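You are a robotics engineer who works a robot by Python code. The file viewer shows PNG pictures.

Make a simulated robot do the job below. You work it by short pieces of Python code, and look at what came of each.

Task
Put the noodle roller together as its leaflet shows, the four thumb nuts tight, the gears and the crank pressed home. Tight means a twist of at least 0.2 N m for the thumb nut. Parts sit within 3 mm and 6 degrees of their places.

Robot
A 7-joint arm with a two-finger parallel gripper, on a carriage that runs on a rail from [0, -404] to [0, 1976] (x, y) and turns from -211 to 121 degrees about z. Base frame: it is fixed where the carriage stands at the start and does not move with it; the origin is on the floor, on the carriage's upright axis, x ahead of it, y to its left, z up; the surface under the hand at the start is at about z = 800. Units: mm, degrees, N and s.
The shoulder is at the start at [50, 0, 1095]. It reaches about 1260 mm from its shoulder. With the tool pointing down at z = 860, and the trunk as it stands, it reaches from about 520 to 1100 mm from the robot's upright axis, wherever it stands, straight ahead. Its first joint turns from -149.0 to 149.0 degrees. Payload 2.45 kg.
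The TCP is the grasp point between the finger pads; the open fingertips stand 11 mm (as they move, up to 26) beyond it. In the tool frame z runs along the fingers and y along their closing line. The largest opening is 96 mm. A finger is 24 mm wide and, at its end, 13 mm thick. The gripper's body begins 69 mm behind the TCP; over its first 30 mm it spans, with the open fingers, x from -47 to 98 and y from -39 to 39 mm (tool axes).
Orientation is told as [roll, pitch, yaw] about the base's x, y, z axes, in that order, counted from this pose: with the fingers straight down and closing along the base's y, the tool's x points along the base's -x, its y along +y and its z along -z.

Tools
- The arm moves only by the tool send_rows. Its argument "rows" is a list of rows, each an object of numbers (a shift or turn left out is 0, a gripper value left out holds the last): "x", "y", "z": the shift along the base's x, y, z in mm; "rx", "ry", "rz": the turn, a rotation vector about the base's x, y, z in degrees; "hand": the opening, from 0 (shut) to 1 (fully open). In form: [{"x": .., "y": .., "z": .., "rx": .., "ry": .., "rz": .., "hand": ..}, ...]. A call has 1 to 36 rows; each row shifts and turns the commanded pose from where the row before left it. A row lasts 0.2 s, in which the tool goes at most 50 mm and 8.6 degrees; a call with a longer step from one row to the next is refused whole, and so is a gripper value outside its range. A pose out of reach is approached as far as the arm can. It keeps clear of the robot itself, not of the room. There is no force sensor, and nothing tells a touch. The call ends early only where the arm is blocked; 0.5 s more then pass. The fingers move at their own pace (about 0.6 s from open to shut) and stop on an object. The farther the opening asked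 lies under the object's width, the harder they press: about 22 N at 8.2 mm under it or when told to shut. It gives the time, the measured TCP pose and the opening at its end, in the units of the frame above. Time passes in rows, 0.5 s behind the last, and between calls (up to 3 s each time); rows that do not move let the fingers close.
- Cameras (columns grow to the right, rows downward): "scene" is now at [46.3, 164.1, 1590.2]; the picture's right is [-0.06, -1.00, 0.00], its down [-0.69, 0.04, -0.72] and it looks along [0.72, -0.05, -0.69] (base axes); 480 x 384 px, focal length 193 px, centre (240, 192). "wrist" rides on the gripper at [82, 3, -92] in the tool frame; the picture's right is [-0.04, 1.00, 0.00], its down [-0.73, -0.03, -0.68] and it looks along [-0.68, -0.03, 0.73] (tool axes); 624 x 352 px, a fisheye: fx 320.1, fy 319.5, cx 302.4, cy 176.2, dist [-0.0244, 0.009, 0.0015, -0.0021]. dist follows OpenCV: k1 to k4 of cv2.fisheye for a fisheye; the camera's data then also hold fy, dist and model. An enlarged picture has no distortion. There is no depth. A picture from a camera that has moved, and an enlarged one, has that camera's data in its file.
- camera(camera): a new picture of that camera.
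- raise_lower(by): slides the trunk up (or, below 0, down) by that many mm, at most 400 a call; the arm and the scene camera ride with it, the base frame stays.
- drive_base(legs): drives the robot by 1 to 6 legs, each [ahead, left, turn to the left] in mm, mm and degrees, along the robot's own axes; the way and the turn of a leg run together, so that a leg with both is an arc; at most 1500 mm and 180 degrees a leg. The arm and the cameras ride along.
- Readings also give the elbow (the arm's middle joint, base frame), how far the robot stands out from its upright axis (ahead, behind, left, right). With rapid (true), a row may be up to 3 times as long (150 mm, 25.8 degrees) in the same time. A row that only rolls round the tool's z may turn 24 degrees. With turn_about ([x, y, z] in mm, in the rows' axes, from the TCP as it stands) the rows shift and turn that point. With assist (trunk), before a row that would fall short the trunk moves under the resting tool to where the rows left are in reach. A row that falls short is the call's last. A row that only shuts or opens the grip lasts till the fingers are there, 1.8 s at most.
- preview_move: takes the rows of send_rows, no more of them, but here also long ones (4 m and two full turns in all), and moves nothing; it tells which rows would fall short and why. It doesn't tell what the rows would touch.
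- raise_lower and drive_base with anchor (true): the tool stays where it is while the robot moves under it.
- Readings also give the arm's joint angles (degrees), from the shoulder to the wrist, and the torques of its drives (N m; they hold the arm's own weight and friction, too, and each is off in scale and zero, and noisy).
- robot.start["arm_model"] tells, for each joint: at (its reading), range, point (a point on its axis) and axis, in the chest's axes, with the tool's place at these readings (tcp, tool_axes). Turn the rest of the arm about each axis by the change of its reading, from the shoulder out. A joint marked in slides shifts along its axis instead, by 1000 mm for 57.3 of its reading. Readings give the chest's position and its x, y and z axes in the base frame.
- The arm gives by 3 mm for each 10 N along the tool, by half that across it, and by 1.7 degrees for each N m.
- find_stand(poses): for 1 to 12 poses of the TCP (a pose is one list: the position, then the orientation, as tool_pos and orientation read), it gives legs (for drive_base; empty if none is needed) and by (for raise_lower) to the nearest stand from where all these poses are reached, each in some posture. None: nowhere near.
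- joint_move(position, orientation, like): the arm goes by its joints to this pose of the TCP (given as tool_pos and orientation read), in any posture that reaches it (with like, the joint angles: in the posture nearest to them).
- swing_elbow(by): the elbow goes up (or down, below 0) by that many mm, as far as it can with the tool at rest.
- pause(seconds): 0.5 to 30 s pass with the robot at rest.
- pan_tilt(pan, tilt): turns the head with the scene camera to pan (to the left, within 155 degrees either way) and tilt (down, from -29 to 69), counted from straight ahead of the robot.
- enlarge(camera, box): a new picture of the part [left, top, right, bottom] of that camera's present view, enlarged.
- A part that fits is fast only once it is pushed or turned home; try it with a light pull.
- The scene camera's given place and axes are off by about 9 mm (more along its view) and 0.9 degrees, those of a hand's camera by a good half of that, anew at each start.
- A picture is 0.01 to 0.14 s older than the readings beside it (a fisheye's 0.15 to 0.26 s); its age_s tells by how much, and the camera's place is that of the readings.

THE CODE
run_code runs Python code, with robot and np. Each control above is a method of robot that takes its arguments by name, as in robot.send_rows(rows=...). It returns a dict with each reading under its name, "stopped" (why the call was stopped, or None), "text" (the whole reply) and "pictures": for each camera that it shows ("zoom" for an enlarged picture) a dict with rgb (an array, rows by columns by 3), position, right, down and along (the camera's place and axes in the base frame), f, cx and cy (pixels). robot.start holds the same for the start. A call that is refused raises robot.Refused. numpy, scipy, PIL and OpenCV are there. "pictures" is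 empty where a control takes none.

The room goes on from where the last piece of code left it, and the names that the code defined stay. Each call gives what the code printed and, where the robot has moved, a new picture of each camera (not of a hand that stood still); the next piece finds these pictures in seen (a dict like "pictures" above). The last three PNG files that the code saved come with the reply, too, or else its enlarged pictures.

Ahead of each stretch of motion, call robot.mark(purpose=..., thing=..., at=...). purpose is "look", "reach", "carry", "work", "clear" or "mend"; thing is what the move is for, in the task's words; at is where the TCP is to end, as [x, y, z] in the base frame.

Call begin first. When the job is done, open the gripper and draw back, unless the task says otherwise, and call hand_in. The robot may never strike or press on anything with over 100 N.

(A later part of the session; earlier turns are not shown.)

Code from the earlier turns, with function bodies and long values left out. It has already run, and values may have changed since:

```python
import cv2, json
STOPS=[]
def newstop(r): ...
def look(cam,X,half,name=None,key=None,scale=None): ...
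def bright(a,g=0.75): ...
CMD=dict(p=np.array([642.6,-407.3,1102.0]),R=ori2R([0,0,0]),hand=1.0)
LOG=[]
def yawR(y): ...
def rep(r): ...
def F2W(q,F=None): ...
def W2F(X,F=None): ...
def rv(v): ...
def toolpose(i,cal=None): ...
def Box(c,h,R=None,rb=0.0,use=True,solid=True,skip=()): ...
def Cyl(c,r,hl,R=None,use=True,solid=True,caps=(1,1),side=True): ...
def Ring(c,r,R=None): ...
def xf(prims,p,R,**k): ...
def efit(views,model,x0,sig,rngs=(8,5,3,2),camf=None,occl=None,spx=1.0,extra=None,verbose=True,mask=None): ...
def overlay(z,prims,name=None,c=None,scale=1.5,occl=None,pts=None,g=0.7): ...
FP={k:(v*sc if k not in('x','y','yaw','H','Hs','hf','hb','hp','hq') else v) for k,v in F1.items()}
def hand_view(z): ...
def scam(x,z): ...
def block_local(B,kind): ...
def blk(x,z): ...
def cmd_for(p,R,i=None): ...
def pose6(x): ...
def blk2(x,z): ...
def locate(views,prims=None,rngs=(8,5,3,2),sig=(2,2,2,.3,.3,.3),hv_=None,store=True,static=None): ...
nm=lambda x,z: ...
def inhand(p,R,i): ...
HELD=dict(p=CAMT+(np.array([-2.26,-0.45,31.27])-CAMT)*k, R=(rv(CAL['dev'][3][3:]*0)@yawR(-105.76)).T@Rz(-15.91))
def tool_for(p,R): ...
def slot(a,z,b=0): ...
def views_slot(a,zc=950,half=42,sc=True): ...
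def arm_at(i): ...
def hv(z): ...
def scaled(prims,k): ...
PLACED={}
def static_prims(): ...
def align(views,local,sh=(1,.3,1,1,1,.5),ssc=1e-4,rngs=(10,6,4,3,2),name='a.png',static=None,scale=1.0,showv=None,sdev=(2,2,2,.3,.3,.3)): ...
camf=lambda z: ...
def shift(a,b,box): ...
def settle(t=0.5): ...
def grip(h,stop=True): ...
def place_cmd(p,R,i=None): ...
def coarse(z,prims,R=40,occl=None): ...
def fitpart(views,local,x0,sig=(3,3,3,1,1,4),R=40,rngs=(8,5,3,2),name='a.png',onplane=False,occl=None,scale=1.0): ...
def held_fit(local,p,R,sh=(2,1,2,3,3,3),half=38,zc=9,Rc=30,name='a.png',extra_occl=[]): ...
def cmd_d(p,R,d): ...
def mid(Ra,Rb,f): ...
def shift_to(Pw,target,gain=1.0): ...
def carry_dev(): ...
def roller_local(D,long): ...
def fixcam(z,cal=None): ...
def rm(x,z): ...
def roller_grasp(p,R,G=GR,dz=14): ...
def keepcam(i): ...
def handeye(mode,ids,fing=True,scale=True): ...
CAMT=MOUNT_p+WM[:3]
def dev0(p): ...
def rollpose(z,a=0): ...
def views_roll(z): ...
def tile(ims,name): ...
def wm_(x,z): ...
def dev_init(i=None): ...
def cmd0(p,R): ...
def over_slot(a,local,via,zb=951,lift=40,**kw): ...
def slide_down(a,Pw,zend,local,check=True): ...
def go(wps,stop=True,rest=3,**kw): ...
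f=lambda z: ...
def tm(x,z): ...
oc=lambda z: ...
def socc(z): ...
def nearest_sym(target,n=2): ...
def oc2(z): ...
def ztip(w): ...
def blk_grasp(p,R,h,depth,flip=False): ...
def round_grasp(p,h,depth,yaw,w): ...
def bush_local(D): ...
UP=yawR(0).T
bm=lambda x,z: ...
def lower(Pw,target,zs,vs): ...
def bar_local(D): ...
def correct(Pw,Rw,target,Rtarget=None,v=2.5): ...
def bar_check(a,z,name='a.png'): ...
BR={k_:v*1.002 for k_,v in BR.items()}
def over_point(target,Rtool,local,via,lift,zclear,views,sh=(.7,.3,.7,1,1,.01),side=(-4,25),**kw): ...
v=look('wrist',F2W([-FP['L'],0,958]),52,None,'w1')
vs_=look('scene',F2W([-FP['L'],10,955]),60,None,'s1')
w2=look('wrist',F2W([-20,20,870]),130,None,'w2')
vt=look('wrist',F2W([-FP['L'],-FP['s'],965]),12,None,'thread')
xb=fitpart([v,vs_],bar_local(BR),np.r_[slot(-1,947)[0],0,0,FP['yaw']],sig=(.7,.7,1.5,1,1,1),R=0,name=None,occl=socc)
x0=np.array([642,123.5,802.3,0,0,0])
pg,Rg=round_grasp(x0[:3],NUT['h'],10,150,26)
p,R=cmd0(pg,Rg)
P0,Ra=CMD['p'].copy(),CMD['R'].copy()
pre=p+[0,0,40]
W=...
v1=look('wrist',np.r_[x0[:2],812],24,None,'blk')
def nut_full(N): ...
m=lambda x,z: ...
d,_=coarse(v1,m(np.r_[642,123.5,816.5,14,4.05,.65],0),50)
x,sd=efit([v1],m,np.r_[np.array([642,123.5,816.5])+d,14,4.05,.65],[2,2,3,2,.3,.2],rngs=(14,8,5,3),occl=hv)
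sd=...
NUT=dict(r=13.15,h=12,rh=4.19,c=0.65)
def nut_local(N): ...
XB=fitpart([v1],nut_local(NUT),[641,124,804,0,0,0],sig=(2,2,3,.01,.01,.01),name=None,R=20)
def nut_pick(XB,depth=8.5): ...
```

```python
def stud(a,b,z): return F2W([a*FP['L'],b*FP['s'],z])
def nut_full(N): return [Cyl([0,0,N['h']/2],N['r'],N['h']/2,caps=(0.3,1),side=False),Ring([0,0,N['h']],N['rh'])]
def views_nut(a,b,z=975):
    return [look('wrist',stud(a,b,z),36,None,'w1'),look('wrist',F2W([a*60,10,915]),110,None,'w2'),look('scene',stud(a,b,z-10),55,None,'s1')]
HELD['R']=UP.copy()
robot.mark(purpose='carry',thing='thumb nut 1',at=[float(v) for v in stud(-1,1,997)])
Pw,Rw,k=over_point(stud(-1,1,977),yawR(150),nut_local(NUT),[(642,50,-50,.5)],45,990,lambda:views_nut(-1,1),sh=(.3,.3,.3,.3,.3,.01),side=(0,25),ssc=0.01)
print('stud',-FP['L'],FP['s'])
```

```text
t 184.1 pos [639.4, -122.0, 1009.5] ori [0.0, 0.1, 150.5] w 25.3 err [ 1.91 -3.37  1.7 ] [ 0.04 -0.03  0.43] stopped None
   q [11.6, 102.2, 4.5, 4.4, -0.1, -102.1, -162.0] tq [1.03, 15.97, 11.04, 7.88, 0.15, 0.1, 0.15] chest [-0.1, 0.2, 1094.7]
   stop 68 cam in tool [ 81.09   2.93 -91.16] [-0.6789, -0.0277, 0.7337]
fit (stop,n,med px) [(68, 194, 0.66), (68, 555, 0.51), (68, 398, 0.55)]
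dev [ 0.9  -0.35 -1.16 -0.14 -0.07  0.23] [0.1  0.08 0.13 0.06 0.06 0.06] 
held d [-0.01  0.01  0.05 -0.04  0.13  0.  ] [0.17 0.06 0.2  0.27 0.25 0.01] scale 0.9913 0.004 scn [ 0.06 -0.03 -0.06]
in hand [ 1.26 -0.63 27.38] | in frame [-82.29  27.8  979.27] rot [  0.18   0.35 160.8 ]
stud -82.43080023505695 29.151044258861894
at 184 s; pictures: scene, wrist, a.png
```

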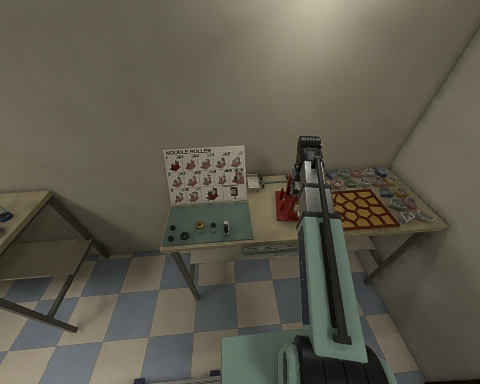

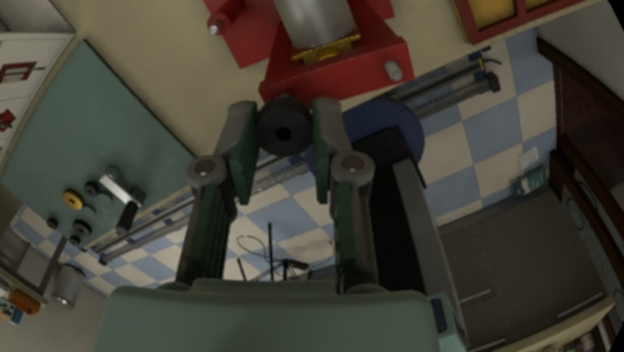

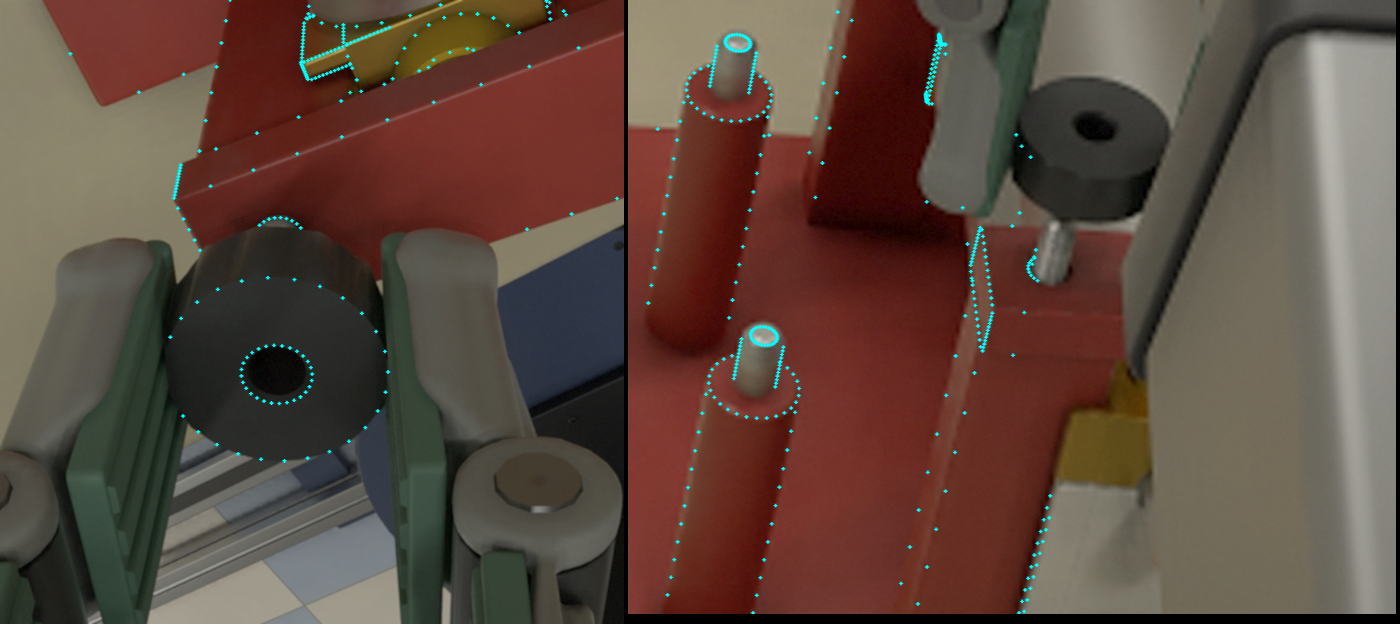

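```python
def arm_at(i):
    s=STOPS[i]; p,R=toolpose(i); wr=p-R[:,2]*216; sh=s['chest']+np.array([50,0,0.]); d=wr-sh; L=np.linalg.norm(d); d/=L
    y=np.cross([0,0,1.],d); y/=np.linalg.norm(y)
    return [Box((wr+sh)/2,[L/2+20,36,42],np.c_[d,y,np.cross(d,y)],use=False),Cyl(p-R[:,2]*170,42,60,R,use=False),Box(p+R@[65,5,-103],[38,18,18],R,use=False)]
V=[STOPS[-1]['pics'][k_] for k_ in('w1','w2','s1')]
HELD['p']=CAMT+(HELD['p']-CAMT)/k
Pw,Rw,k=align(V,nut_full(NUT),sh=(.3,.3,.3,.3,.3,.01),ssc=0.01,showv=[V[0],V[2]],rngs=(10,6,4,2))
```

```text
fit (stop,n,med px) [(68, 209, 0.73), (68, 568, 0.52), (68, 587, 0.66)]
dev [ 0.87 -0.32 -1.17 -0.17 -0.08  0.25] [0.1  0.08 0.12 0.06 0.05 0.06] 
held d [-0.03  0.01  0.04 -0.08  0.05 -0.  ] [0.16 0.06 0.19 0.26 0.24 0.01] scale 0.9841 0.0021 scn [ 0.08 -0.04 -0.08]
in hand [ 1.82 -0.54 26.5 ] | in frame [-81.82  27.55 980.14] rot [  0.27   0.43 160.82]
at 184 s; pictures: a.png
```

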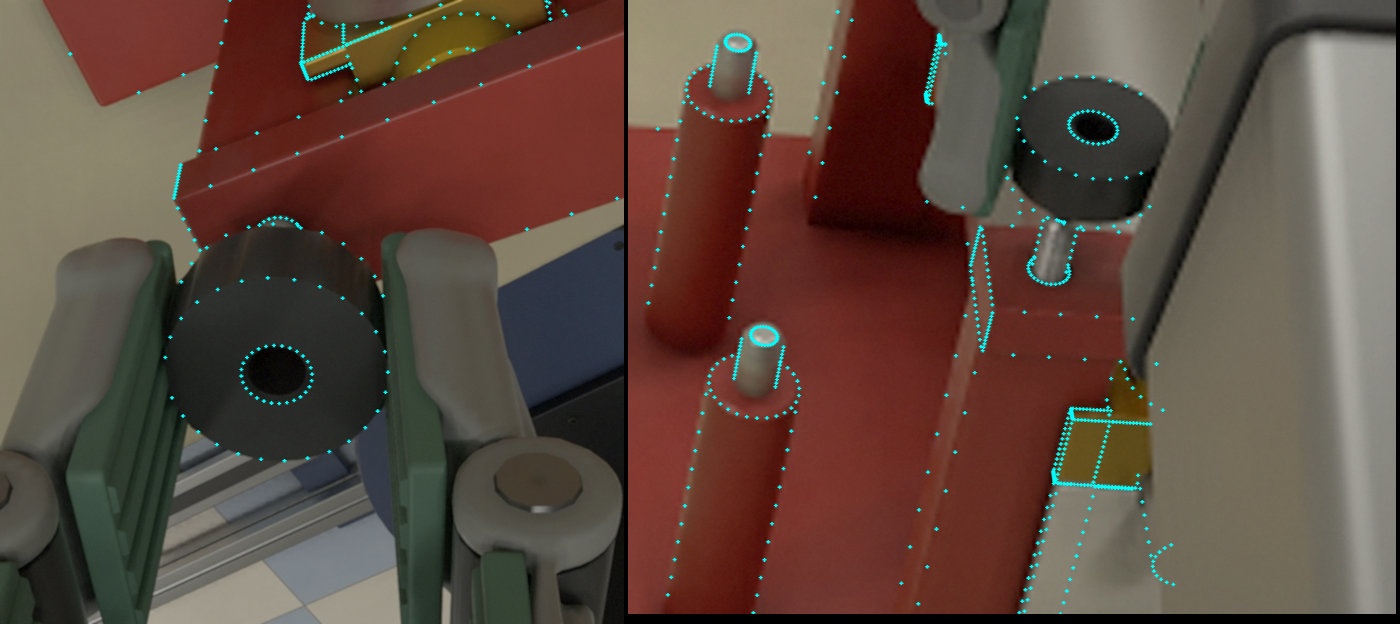

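```python
NUT={k_:v*0.985 for k_,v in NUT.items()}
go([(shift_to(Pw,stud(-1,1,977)),CMD['R'],None,2.5),(shift_to(Pw,stud(-1,1,972.8)),CMD['R'],None,2.5)]); carry_dev()
V=views_nut(-1,1,972); Pw,Rw,k=align(V,nut_full(NUT),sh=(.2,.2,.2,.3,.3,.01),showv=[V[0],V[2]],rngs=(10,6,4,2))
print(W2F(Pw)-[-FP['L'],FP['s'],FP['Hs']])
```

```text
t 186.0 pos [638.6, -119.7, 1000.7] ori [0.0, 0.1, 150.5] w 25.3 err [ 1.42 -2.76  0.24] [ 0.04 -0.03  0.43] stopped None
   q [11.4, 101.5, 4.4, 4.4, -0.1, -101.4, -161.8] tq [1.29, 17.02, 9.83, 6.95, -0.01, 0.1, -0.05] chest [-0.1, 0.2, 1094.7]
   stop 69 cam in tool [ 80.67   4.2  -90.96] [-0.6797, -0.0291, 0.7329]
fit (stop,n,med px) [(69, 193, 0.69), (69, 563, 0.53), (69, 514, 0.71)]
dev [ 1.26 -0.5  -1.72 -0.1  -0.    0.22] [0.08 0.07 0.11 0.06 0.05 0.06] 
held d [ 0.09  0.02 -0.06 -0.07 -0.01 -0.  ] [0.09 0.06 0.11 0.26 0.25 0.01] scale 1.0 0.0001 scn [ 0.04 -0.01 -0.03]
in hand [ 1.92 -0.52 26.43] | in frame [-81.97  29.02 972.3 ] rot [  0.33   0.32 160.79]
[ 0.46 -0.13  1.07]
at 186 s; pictures: scene, wrist, a.png
```

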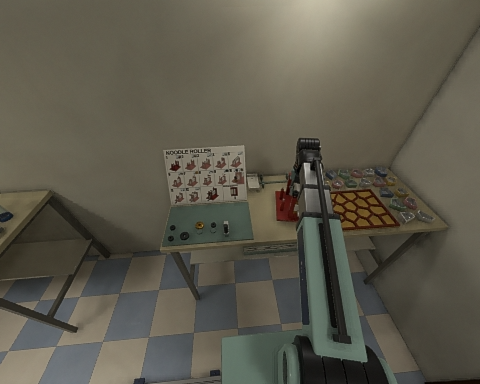

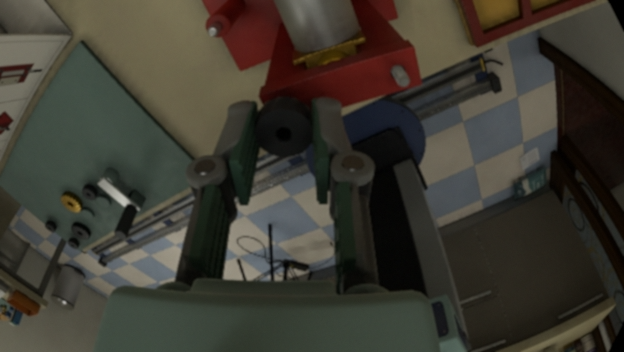

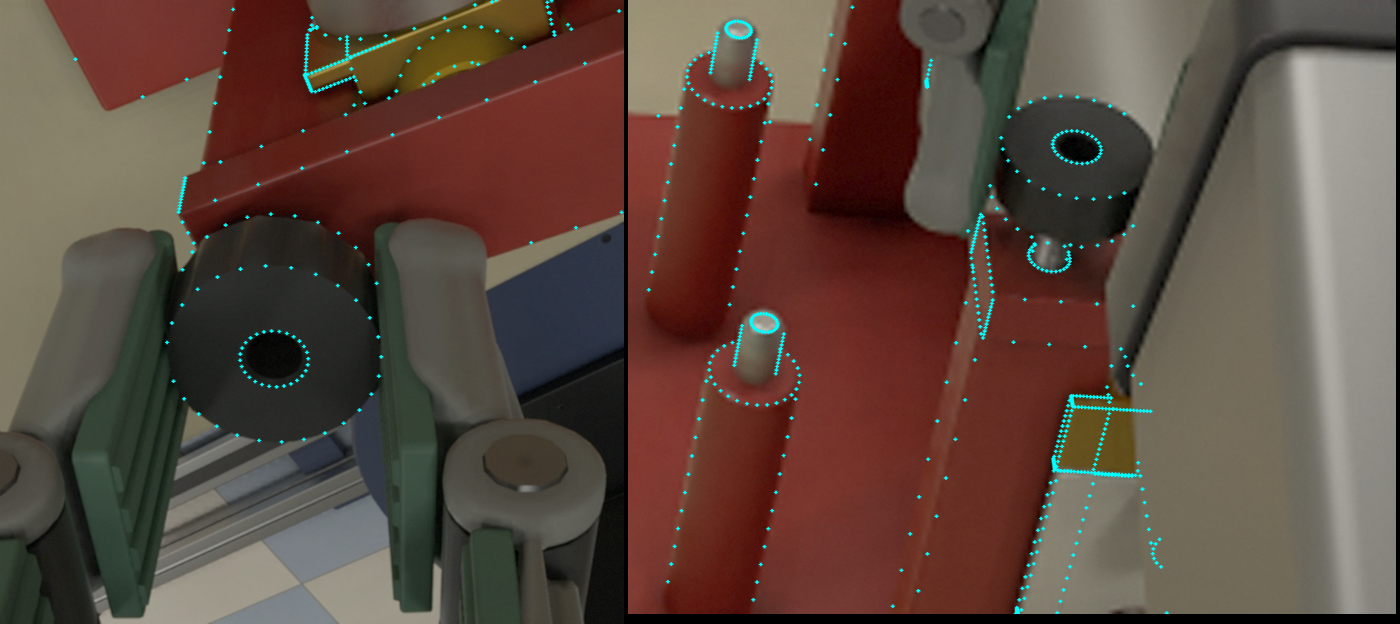

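```python
def nut_check(a,b,name='a.png',z=968):
    V=views_nut(a,b,z); Pw,Rw,k=align(V,nut_full(NUT),sh=(.3,.2,.5,.3,.3,.01),showv=[V[0],V[2]],rngs=(12,8,4,2),name=name)
    print('nut - stud tip',W2F(Pw)-[a*FP['L'],b*FP['s'],FP['Hs']]); return Pw
t=stud(-1,1,0)[:2]*0.7+Pw[:2]*0.3
lower(Pw,t,[971,967.3],[1.2,1.5]); Pw=nut_check(-1,1)
```

```text
t 187.9 pos [637.9, -117.7, 996.6] ori [0.0, 0.1, 150.5] w 25.3 err [ 1.02 -0.91  1.15] [ 0.04 -0.03  0.43] stopped None
   q [11.4, 101.1, 4.3, 4.3, -0.1, -101.0, -161.8] tq [0.77, 17.57, 8.68, 6.49, 0.22, -0.17, -0.14] chest [0.0, 0.2, 1094.7]
   stop 70 cam in tool [ 82.2    4.48 -91.36] [-0.6783, -0.0276, 0.7343]
fit (stop,n,med px) [(70, 196, 0.64), (70, 562, 0.53), (70, 555, 0.75)]
dev [ 0.74  0.03 -1.56 -0.13 -0.05  0.22] [0.08 0.06 0.12 0.05 0.06 0.06] 
held d [ 0.12  0.01 -0.08 -0.06  0.08 -0.  ] [0.1  0.06 0.12 0.26 0.24 0.01] scale 1.0 0.0001 scn [-0.01 -0.    0.01]
in hand [ 2.04 -0.51 26.35] | in frame [-82.76  29.48 967.55] rot [  0.39   0.46 160.8 ]
nut - stud tip [-0.33  0.33 -3.69]
at 188 s; pictures: scene, wrist, a.png
```

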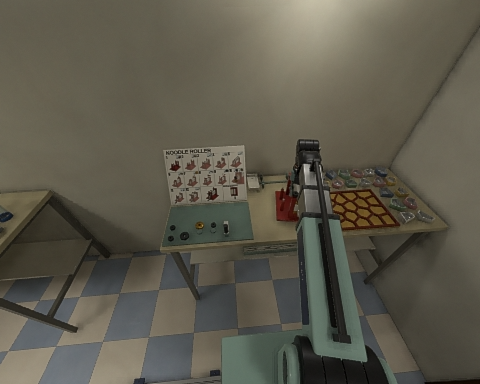

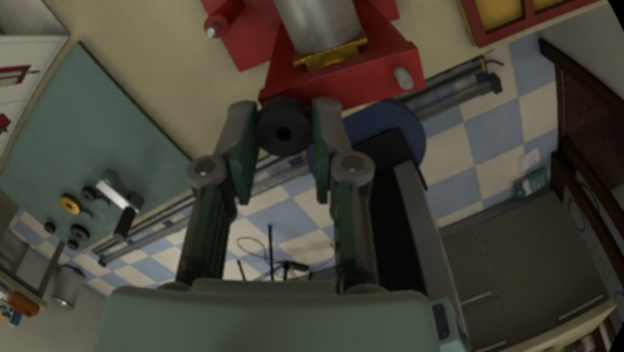

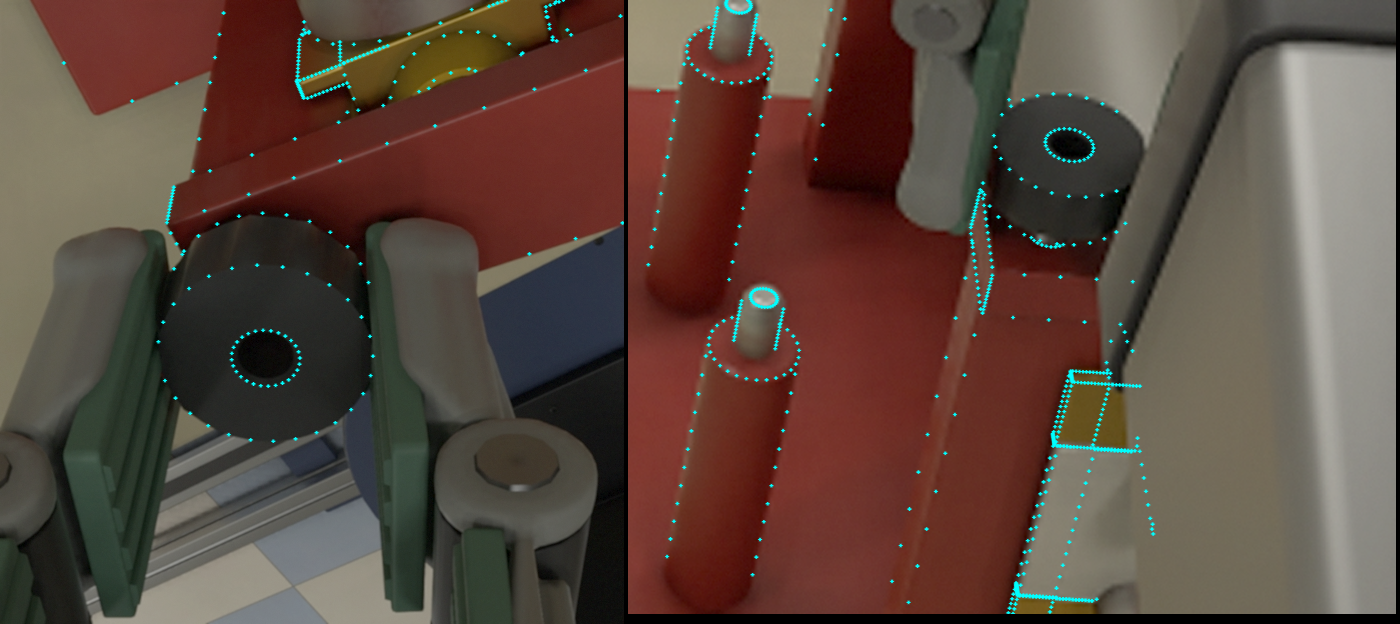

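```python
for n in range(4):
    r=go([(CMD['p']+[0,0,-2.0],CMD['R'],None,2)],stop=False)
    if r['joint torques'][1]<14.8: break
settle(); carry_dev(); Pw=nut_check(-1,1,z=965)
```

```text
t 188.4 pos [639.0, -119.0, 994.7] ori [0.0, 0.1, 150.5] w 25.3 err [ 2.12 -2.21  1.25] [ 0.04 -0.03  0.43] stopped None
   q [11.4, 101.0, 4.3, 4.3, 0.0, -100.9, -161.8] tq [1.38, 16.41, 8.53, 4.56, 0.22, -0.14, 0.01] chest [0.1, 0.1, 1094.7]
t 188.8 pos [639.0, -119.0, 994.7] ori [0.0, 0.2, 150.5] w 25.3 err [ 2.12 -2.21  3.25] [-0.01 -0.11  0.43] stopped None
   q [11.4, 100.9, 4.4, 4.3, -0.1, -100.8, -161.8] tq [0.34, 12.85, 6.94, 4.4, 0.12, -0.17, -0.08] chest [-0.4, 0.2, 1094.8]
t 189.3 pos [639.0, -119.0, 994.7] ori [0.0, 0.2, 150.5] w 25.3 err [ 2.12 -2.21  3.25] [-0.01 -0.11  0.43] stopped None
   q [11.4, 100.9, 4.4, 4.3, -0.1, -100.8, -161.8] tq [0.89, 12.34, 7.68, 3.95, 0.04, -0.09, -0.07] chest [-0.5, 0.3, 1094.7]
   stop 71
fit (stop,n,med px) [(71, 207, 0.65), (71, 575, 0.52), (71, 543, 0.67)]
dev [ 1.06 -0.12  1.02 -0.12 -0.12  0.2 ] [0.08 0.06 0.12 0.05 0.05 0.05] 
held d [ 0.09  0.05 -0.02 -0.01 -0.07  0.  ] [0.1  0.06 0.12 0.26 0.23 0.01] scale 1.0 0.0001 scn [-0.   -0.01 -0.  ]
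in hand [ 2.13 -0.46 26.32] | in frame [-82.33  29.33 966.15] rot [  0.36   0.45 160.78]
nut - stud tip [ 0.1   0.17 -5.08]
at 189 s; pictures: scene, wrist, a.png
```

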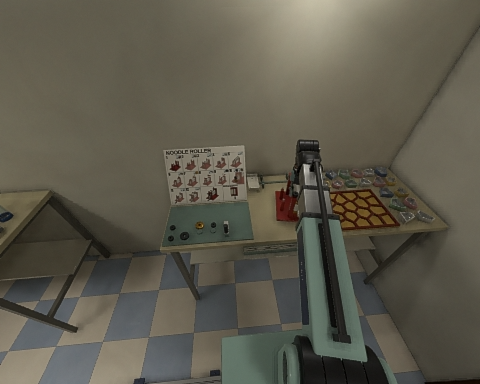

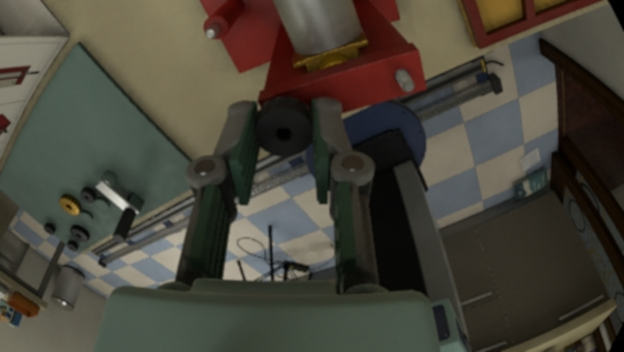

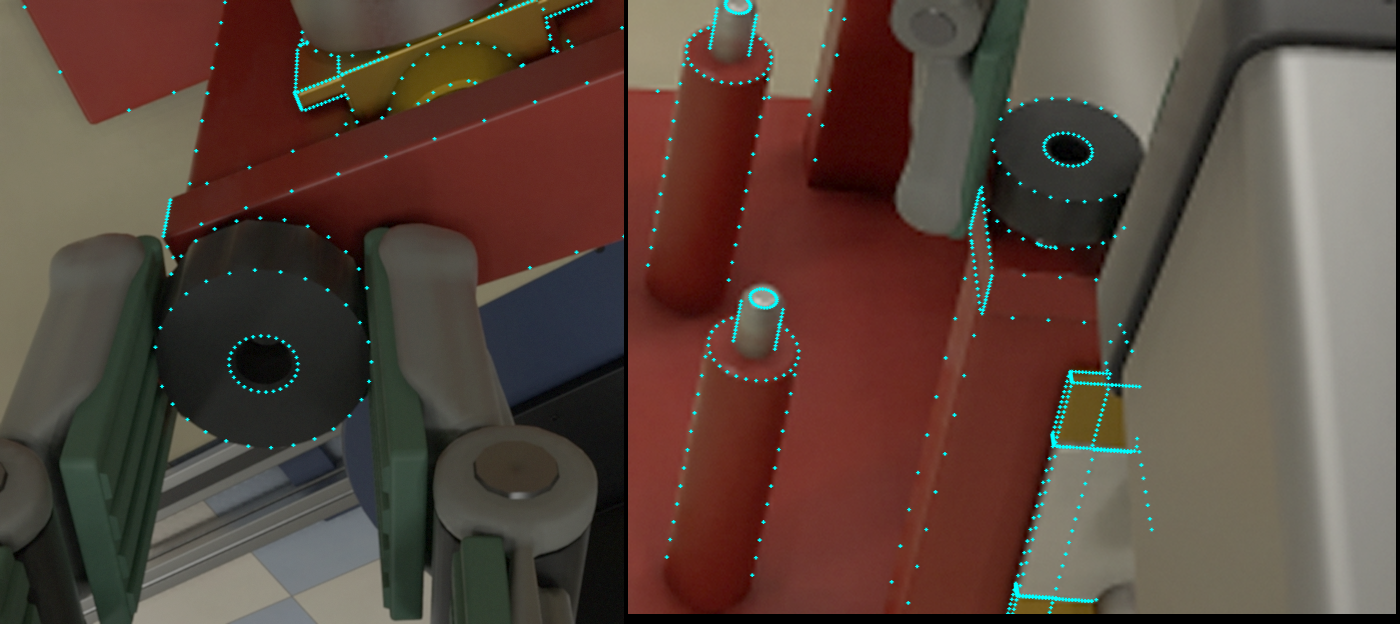

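```python
def twist(deg,off=(0,0),dz=0,step=22,rest=0,hand=None,stop=False):
    """roll the hand about its z (deg>0: counter-clockwise from above), about a point off in tool x,y"""
    n=int(np.ceil(abs(deg)/step))+1; wt=np.array([min(1,(i+1)/2,(n-i)/2) for i in range(n)]); wt/=wt.sum()
    ax=-CMD['R'][:,2]; rows=[]
    for w_ in wt:
        v=ax*deg*w_; row=dict(rx=float(v[0]),ry=float(v[1]),rz=float(v[2]))
        if dz: row['z']=float(dz*w_)
        rows.append(row)
    if hand is not None: rows[0]['hand']=hand
    rows+=[dict(x=0)]*rest
    o=CMD['R']@np.array([off[0],off[1],0.]); kw=dict(turn_about=[float(v) for v in o]) if np.any(off) else {}
    r=robot.send_rows(rows=rows,**kw)
    Rd=rv(ax*deg); CMD['p']=CMD['p']+o-Rd@o+[0,0,dz]; CMD['R']=Rd@CMD['R']
    if hand is not None: CMD['hand']=hand
    rep(r)
    if stop:
        s=newstop(r); s['cmd']=CMD['p'].copy(); s['cmdR']=CMD['R'].copy(); print('   stop',s['id'])
    if r['stopped']: print(r['text']); raise RuntimeError('stopped')
    return r
robot.mark(purpose='work',thing='thumb nut 1',at=[float(v) for v in CMD['p']])
try:
    r=twist(-160,off=(1.9,-0.1),step=20,rest=1,stop=True)
except robot.Refused as e: print('refused',e)
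```

```text
t 191.8 pos [643.4, -121.0, 993.8] ori [-0.2, 0.0, -9.5] w 25.3 err [ 2.94 -3.12  2.34] [-0.11  0.09  0.43] stopped None
   q [11.4, 100.8, 4.5, 4.5, -0.2, -100.8, -1.9] tq [1.45, 13.95, 5.71, 1.4, -0.24, -0.48, 0.02] chest [-0.2, 0.3, 1094.7]
   stop 72
at 192 s; pictures: scene, wrist
```

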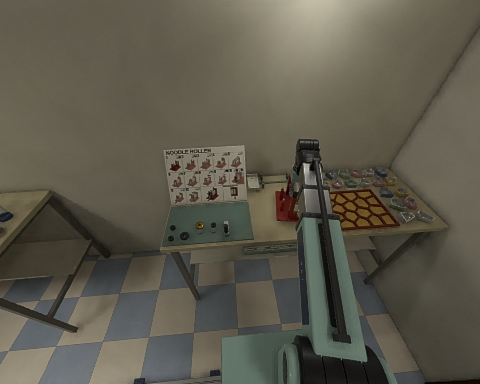

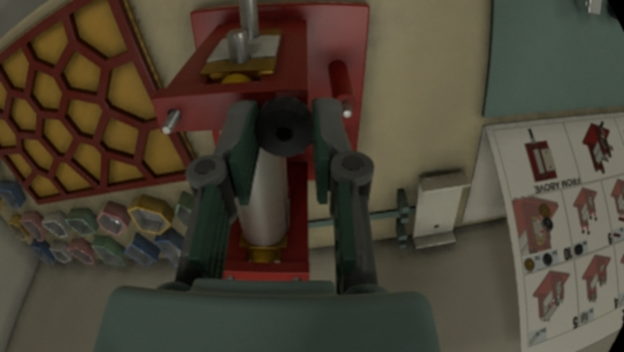

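```python
dev_init(); Pw=nut_check(-1,1,z=965,name='b.png')
r=twist(-168,off=(1.6,-0.1),dz=-0.3,step=21,rest=2,stop=True); dev_init(); Pw=nut_check(-1,1,z=965)
```

```text
fit (stop,n,med px) [(72, 449, 0.61), (72, 1382, 0.57), (72, 520, 0.79)]
dev [ 1.51  0.7   0.63 -0.28  0.1   0.44] [0.05 0.05 0.09 0.03 0.03 0.02] 
held d [-0.03 -0.05  0.02 -0.04  0.12 -0.  ] [0.18 0.06 0.22 0.26 0.24 0.01] scale 1.0 0.0001 scn [ 0.03 -0.02 -0.02]
in hand [ 2.1  -0.51 26.35] | in frame [-82.64  29.43 965.75] rot [-0.06  0.28  1.01]
nut - stud tip [-0.21  0.28 -5.49]
t 194.3 pos [638.4, -120.2, 993.7] ori [0.1, -0.1, -177.7] w 25.3 err [ 1.12 -2.34  2.55] [-0.01  0.16  0.23] stopped None
   q [11.5, 100.8, 4.4, 4.3, -0.1, -101.0, 166.1] tq [1.79, 14.09, 8.41, 5.73, 0.02, -0.09, -0.03] chest [-0.3, 0.3, 1094.7]
   stop 73
fit (stop,n,med px) [(73, 342, 0.75), (73, 625, 0.53), (73, 492, 0.73)]
dev [ 0.65 -0.2   0.24 -0.13  0.14  1.06] [0.1  0.05 0.11 0.04 0.05 0.06] 
held d [ 0.07  0.02 -0.25  0.05  0.02 -0.  ] [0.11 0.06 0.13 0.27 0.25 0.01] scale 1.0 0.0001 scn [-0.   -0.01  0.01]
in hand [ 2.17 -0.49 26.1 ] | in frame [-82.41  29.42 965.29] rot [   0.47    0.24 -166.37]
nut - stud tip [ 0.02  0.27 -5.95]
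at 194 s; pictures: scene, wrist, b.png, a.png
```

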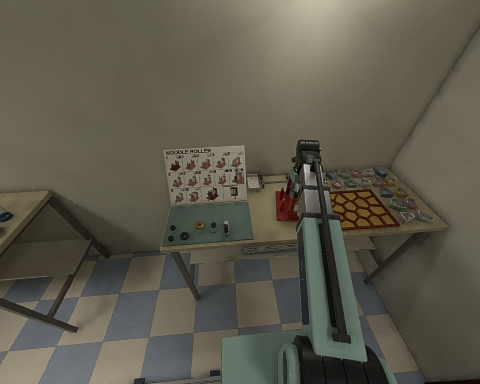

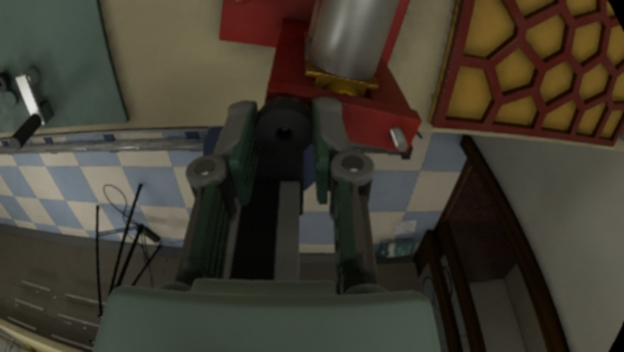

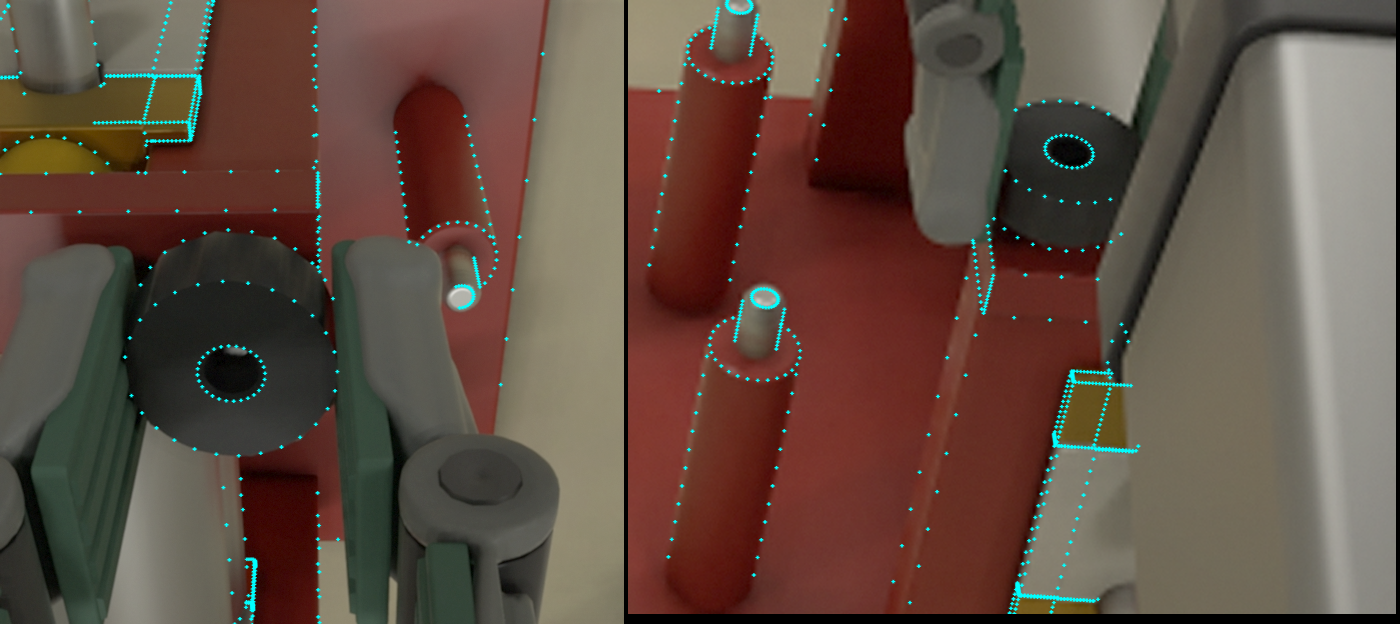

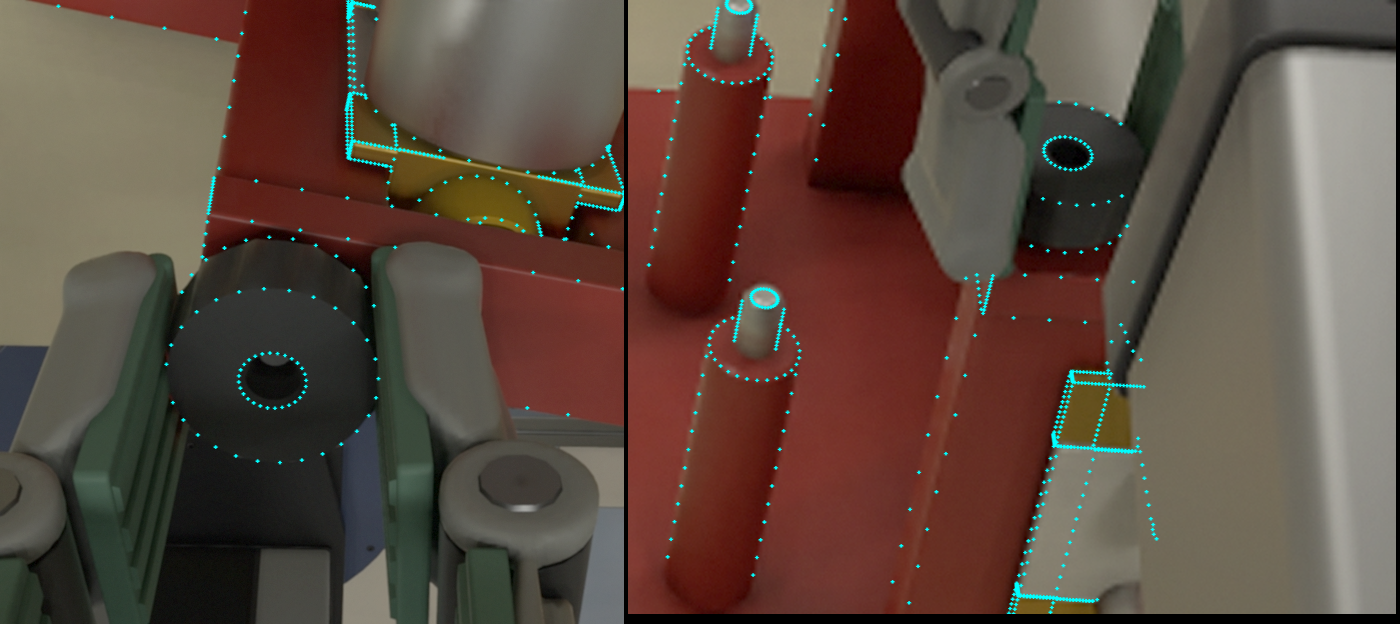

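```python
def roll_rows(deg,d=(0,0,0),step=23.5):
    n=int(np.ceil(abs(deg)/step))+1; wt=np.array([min(1,(i+1)/2,(n-i)/2) for i in range(n)]); wt/=wt.sum(); ax=-CMD['R'][:,2]
    rows=[]
    for w_ in wt:
        row=dict(zip(('rx','ry','rz'),[float(v) for v in ax*deg*w_]))
        for k_,v in zip('xyz',d):
            if v: row[k_]=float(v*w_)
        rows.append(row)
    return rows
def send(rows,stop=False,**kw):
    r=robot.send_rows(rows=rows,**kw)
    for row in rows:
        CMD['p']=CMD['p']+[row.get(k_,0) for k_ in 'xyz']; CMD['R']=rv([row.get(k_,0) for k_ in('rx','ry','rz')])@CMD['R']; CMD['hand']=row.get('hand',CMD['hand'])
    rep(r)
    if stop:
        s=newstop(r); s['cmd']=CMD['p'].copy(); s['cmdR']=CMD['R'].copy(); print('   stop',s['id'])
    if r['stopped']: print(r['text']); raise RuntimeError('stopped')
    return r
OPEN,SHUT=35/96,0.14
def q7(): return LOG[-1]['r']['joint angles'][6]
def cycle(deg=334,d=(0,0,0),stop=False,back=None):
    back=q7()+167 if back is None else back
    rows=[dict(hand=OPEN)]+roll_rows(back,d)+[dict(hand=SHUT)]+roll_rows(-deg,(0,0,-deg/360))+([dict(x=0)]*2 if stop else [])
    return send(rows,stop=stop)
tgt=np.r_[stud(-1,1,0)[:2]-[1.2,0.1],996.0]; print(tgt-CMD['p'])
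try:
    r=cycle(d=tgt-CMD['p'],stop=True); dev_init(); HELD['p']=np.array([0,-0.45,29.1]); Pw=nut_check(-1,1,z=965)
except robot.Refused as e: print('refused',e)
```

```text
[ 1.49 -0.05  4.85]
t 202.9 pos [640.2, -119.5, 994.9] ori [0.1, -0.3, -178.5] w 27.0 err [ 1.44 -1.58 -0.17] [-0.02  0.36  0.33] stopped None
   q [11.4, 100.9, 4.4, 4.4, -0.2, -101.2, 167.0] tq [1.28, 17.29, 9.34, 6.91, 0.01, 0.09, 0.04] chest [-0.1, 0.2, 1094.7]
   stop 74
fit (stop,n,med px) [(74, 290, 0.65), (74, 655, 0.51), (74, 503, 0.74)]
dev [ 1.32 -0.03 -2.06 -0.11  0.34  1.27] [0.13 0.05 0.12 0.04 0.08 0.06] 
held d [ 0.01 -0.01 -0.41  0.05  0.02 -0.  ] [0.11 0.06 0.13 0.27 0.25 0.01] scale 1.0 0.0001 scn [-0.01 -0.01  0.01]
in hand [ 0.01 -0.46 28.69] | in frame [-82.5   29.37 964.32] rot [   0.4     0.06 -167.06]
nut - stud tip [-0.07  0.22 -6.92]
at 203 s; pictures: scene, wrist, a.png
```

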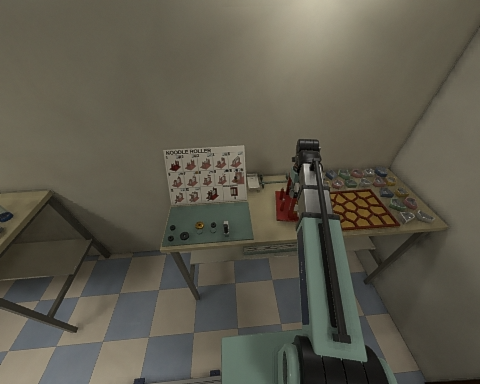

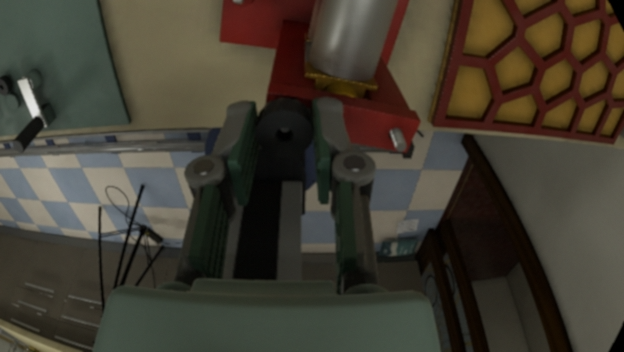

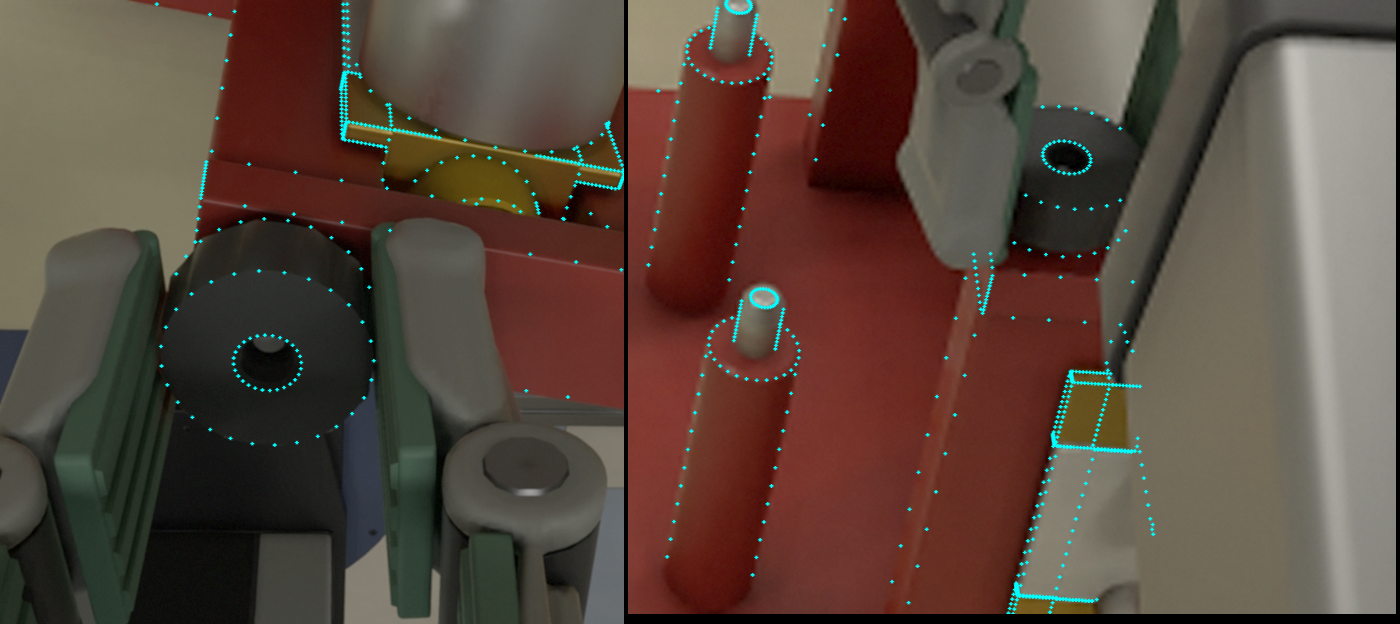

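```python
for n in range(6):
    r=cycle(stop=(n==5))
    if abs(r['joint torques'][6])>0.3: print('torque!'); break
if n<5: settle()
carry_dev(); Pw=nut_check(-1,1,z=962)
```

```text
t 211.2 pos [640.7, -119.9, 995.0] ori [0.1, 0.0, -178.9] w 27.0 err [ 1.94 -1.98  0.86] [-0.01  0.06 -0.07] stopped None
   q [11.5, 100.9, 4.4, 4.4, -0.1, -100.9, 167.3] tq [1.43, 15.53, 6.94, 5.37, 0.06, -0.09, -0.02] chest [-0.2, 0.2, 1094.7]
t 219.4 pos [640.8, -119.0, 992.5] ori [-0.1, 0.2, -178.3] w 26.4 err [ 2.04 -1.08 -0.72] [ 0.2  -0.14  0.23] stopped None
   q [11.5, 100.7, 4.4, 4.4, 0.1, -100.5, 166.8] tq [2.29, 15.74, 6.97, 3.15, -0.59, -0.34, 0.03] chest [0.1, 0.4, 1094.7]
t 227.7 pos [639.9, -120.5, 990.6] ori [0.0, -0.1, -178.1] w 26.4 err [ 1.14 -2.58 -1.69] [0.09 0.16 0.63] stopped None
   q [11.5, 100.5, 4.4, 4.4, -0.1, -100.6, 166.6] tq [2.35, 16.86, 8.59, 6.04, 0.08, -0.05, 0.23] chest [-0.1, 0.2, 1094.7]
t 236.4 pos [641.2, -120.8, 989.4] ori [0.1, -0.3, -178.2] w 25.9 err [ 2.44 -2.88 -1.96] [-0.02  0.36  0.93] stopped None
   q [11.4, 100.5, 4.4, 4.4, -0.3, -100.6, 166.7] tq [1.97, 15.73, 7.28, 5.93, 0.02, -0.04, 0.35] chest [-0.1, 0.2, 1094.7]
torque!
t 236.9 pos [641.2, -120.8, 989.4] ori [0.2, -0.2, -178.5] w 25.9 err [ 2.44 -2.88 -1.96] [-0.11  0.26  0.63] stopped None
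   q [11.4, 100.5, 4.4, 4.4, -0.3, -100.6, 167.0] tq [1.17, 16.5, 7.91, 5.32, 0.13, -0.19, 0.22] chest [0.0, 0.2, 1094.7]
   stop 75
fit (stop,n,med px) [(75, 268, 0.83), (75, 618, 0.46), (75, 472, 0.72)]
dev [ 1.35  0.   -3.15 -0.29  0.15  0.7 ] [0.13 0.05 0.12 0.05 0.08 0.06] 
held d [ 0.51  0.19 -1.92  0.05 -0.09  0.  ] [0.13 0.08 0.15 0.29 0.29 0.01] scale 1.0 0.0001 scn [ 0.04 -0.03 -0.04]
in hand [ 0.52 -0.27 26.77] | in frame [-81.82  29.27 961.44] rot [   0.54    0.15 -167.93]
nut - stud tip [ 0.61  0.12 -9.8 ]
at 237 s; pictures: scene, wrist, a.png
```

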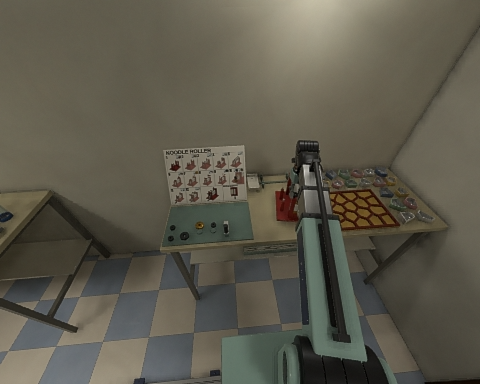

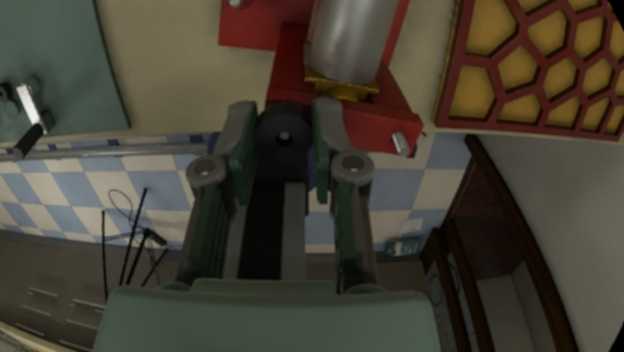

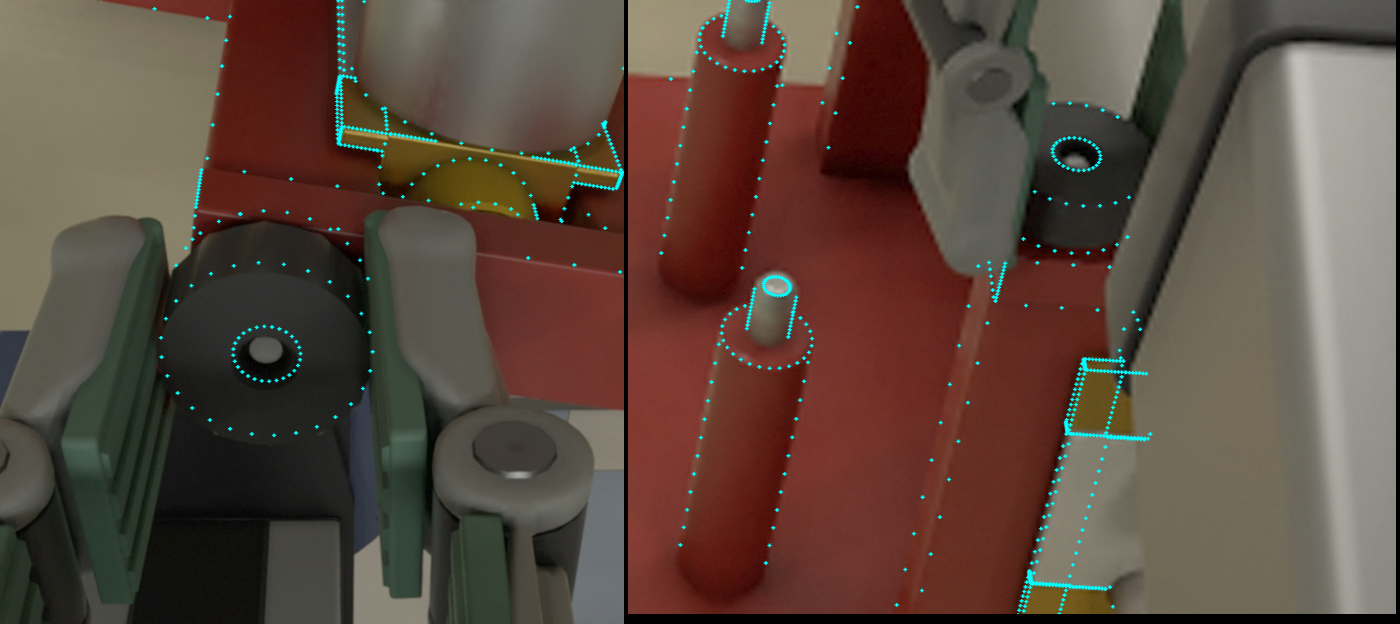

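```python
t7=np.array([l['r']['joint torques'][6] for l in LOG[:-12]]); print('free',t7.mean(),t7.std(),len(t7))
def tq(n=5):
    T=np.array([robot.pause(seconds=0.5)['joint torques'] for _ in range(n)]); print('tq mean',T.mean(0),'j7',T[:,6]); return T.mean(0)
i=len(STOPS)-1; V=[STOPS[i]['pics'][k_] for k_ in('w1','w2','s1')]
HELD['p']=np.array([0,-0.45,25.6]); Pw,Rw,k=align(V,nut_full(NUT),sh=(.3,.2,1,.3,.3,.01),name=None,rngs=(10,6,4,2))
z=look('wrist',stud(-1,1,962),20,None,'n'); zs=look('scene',stud(-1,1,962),30,None,'ns'); pt,Rt=toolpose(i)
tile([overlay(z,xf(nut_full(NUT),Pw,Rw),occl=hv(z),scale=1,g=.5),cv2.resize(bright(zs['rgb'],.5),None,fx=1.6,fy=1.6,interpolation=cv2.INTER_CUBIC)],'a.png')
tq(6);
```

```text
free -0.05206896551724138 0.08104401998168596 87
fit (stop,n,med px) [(75, 299, 0.68), (75, 647, 0.44), (75, 464, 0.67)]
dev [ 1.13  0.02 -3.45 -0.32  0.06  0.74] [0.11 0.05 0.11 0.04 0.06 0.06] 
held d [ 0.02 -0.01 -0.12  0.   -0.01 -0.  ] [0.11 0.06 0.13 0.26 0.24 0.01] scale 1.0 0.0001 scn [ 0.03 -0.04 -0.04]
in hand [ 0.02 -0.46 25.48] | in frame [-82.52  29.34 962.42] rot [   0.57    0.23 -167.89]
tq mean [ 1.72 17.02  7.92  5.54  0.07 -0.16  0.14] j7 [0.15 0.16 0.02 0.23 0.11 0.18]
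at 240 s; pictures: scene, wrist, a.png
```

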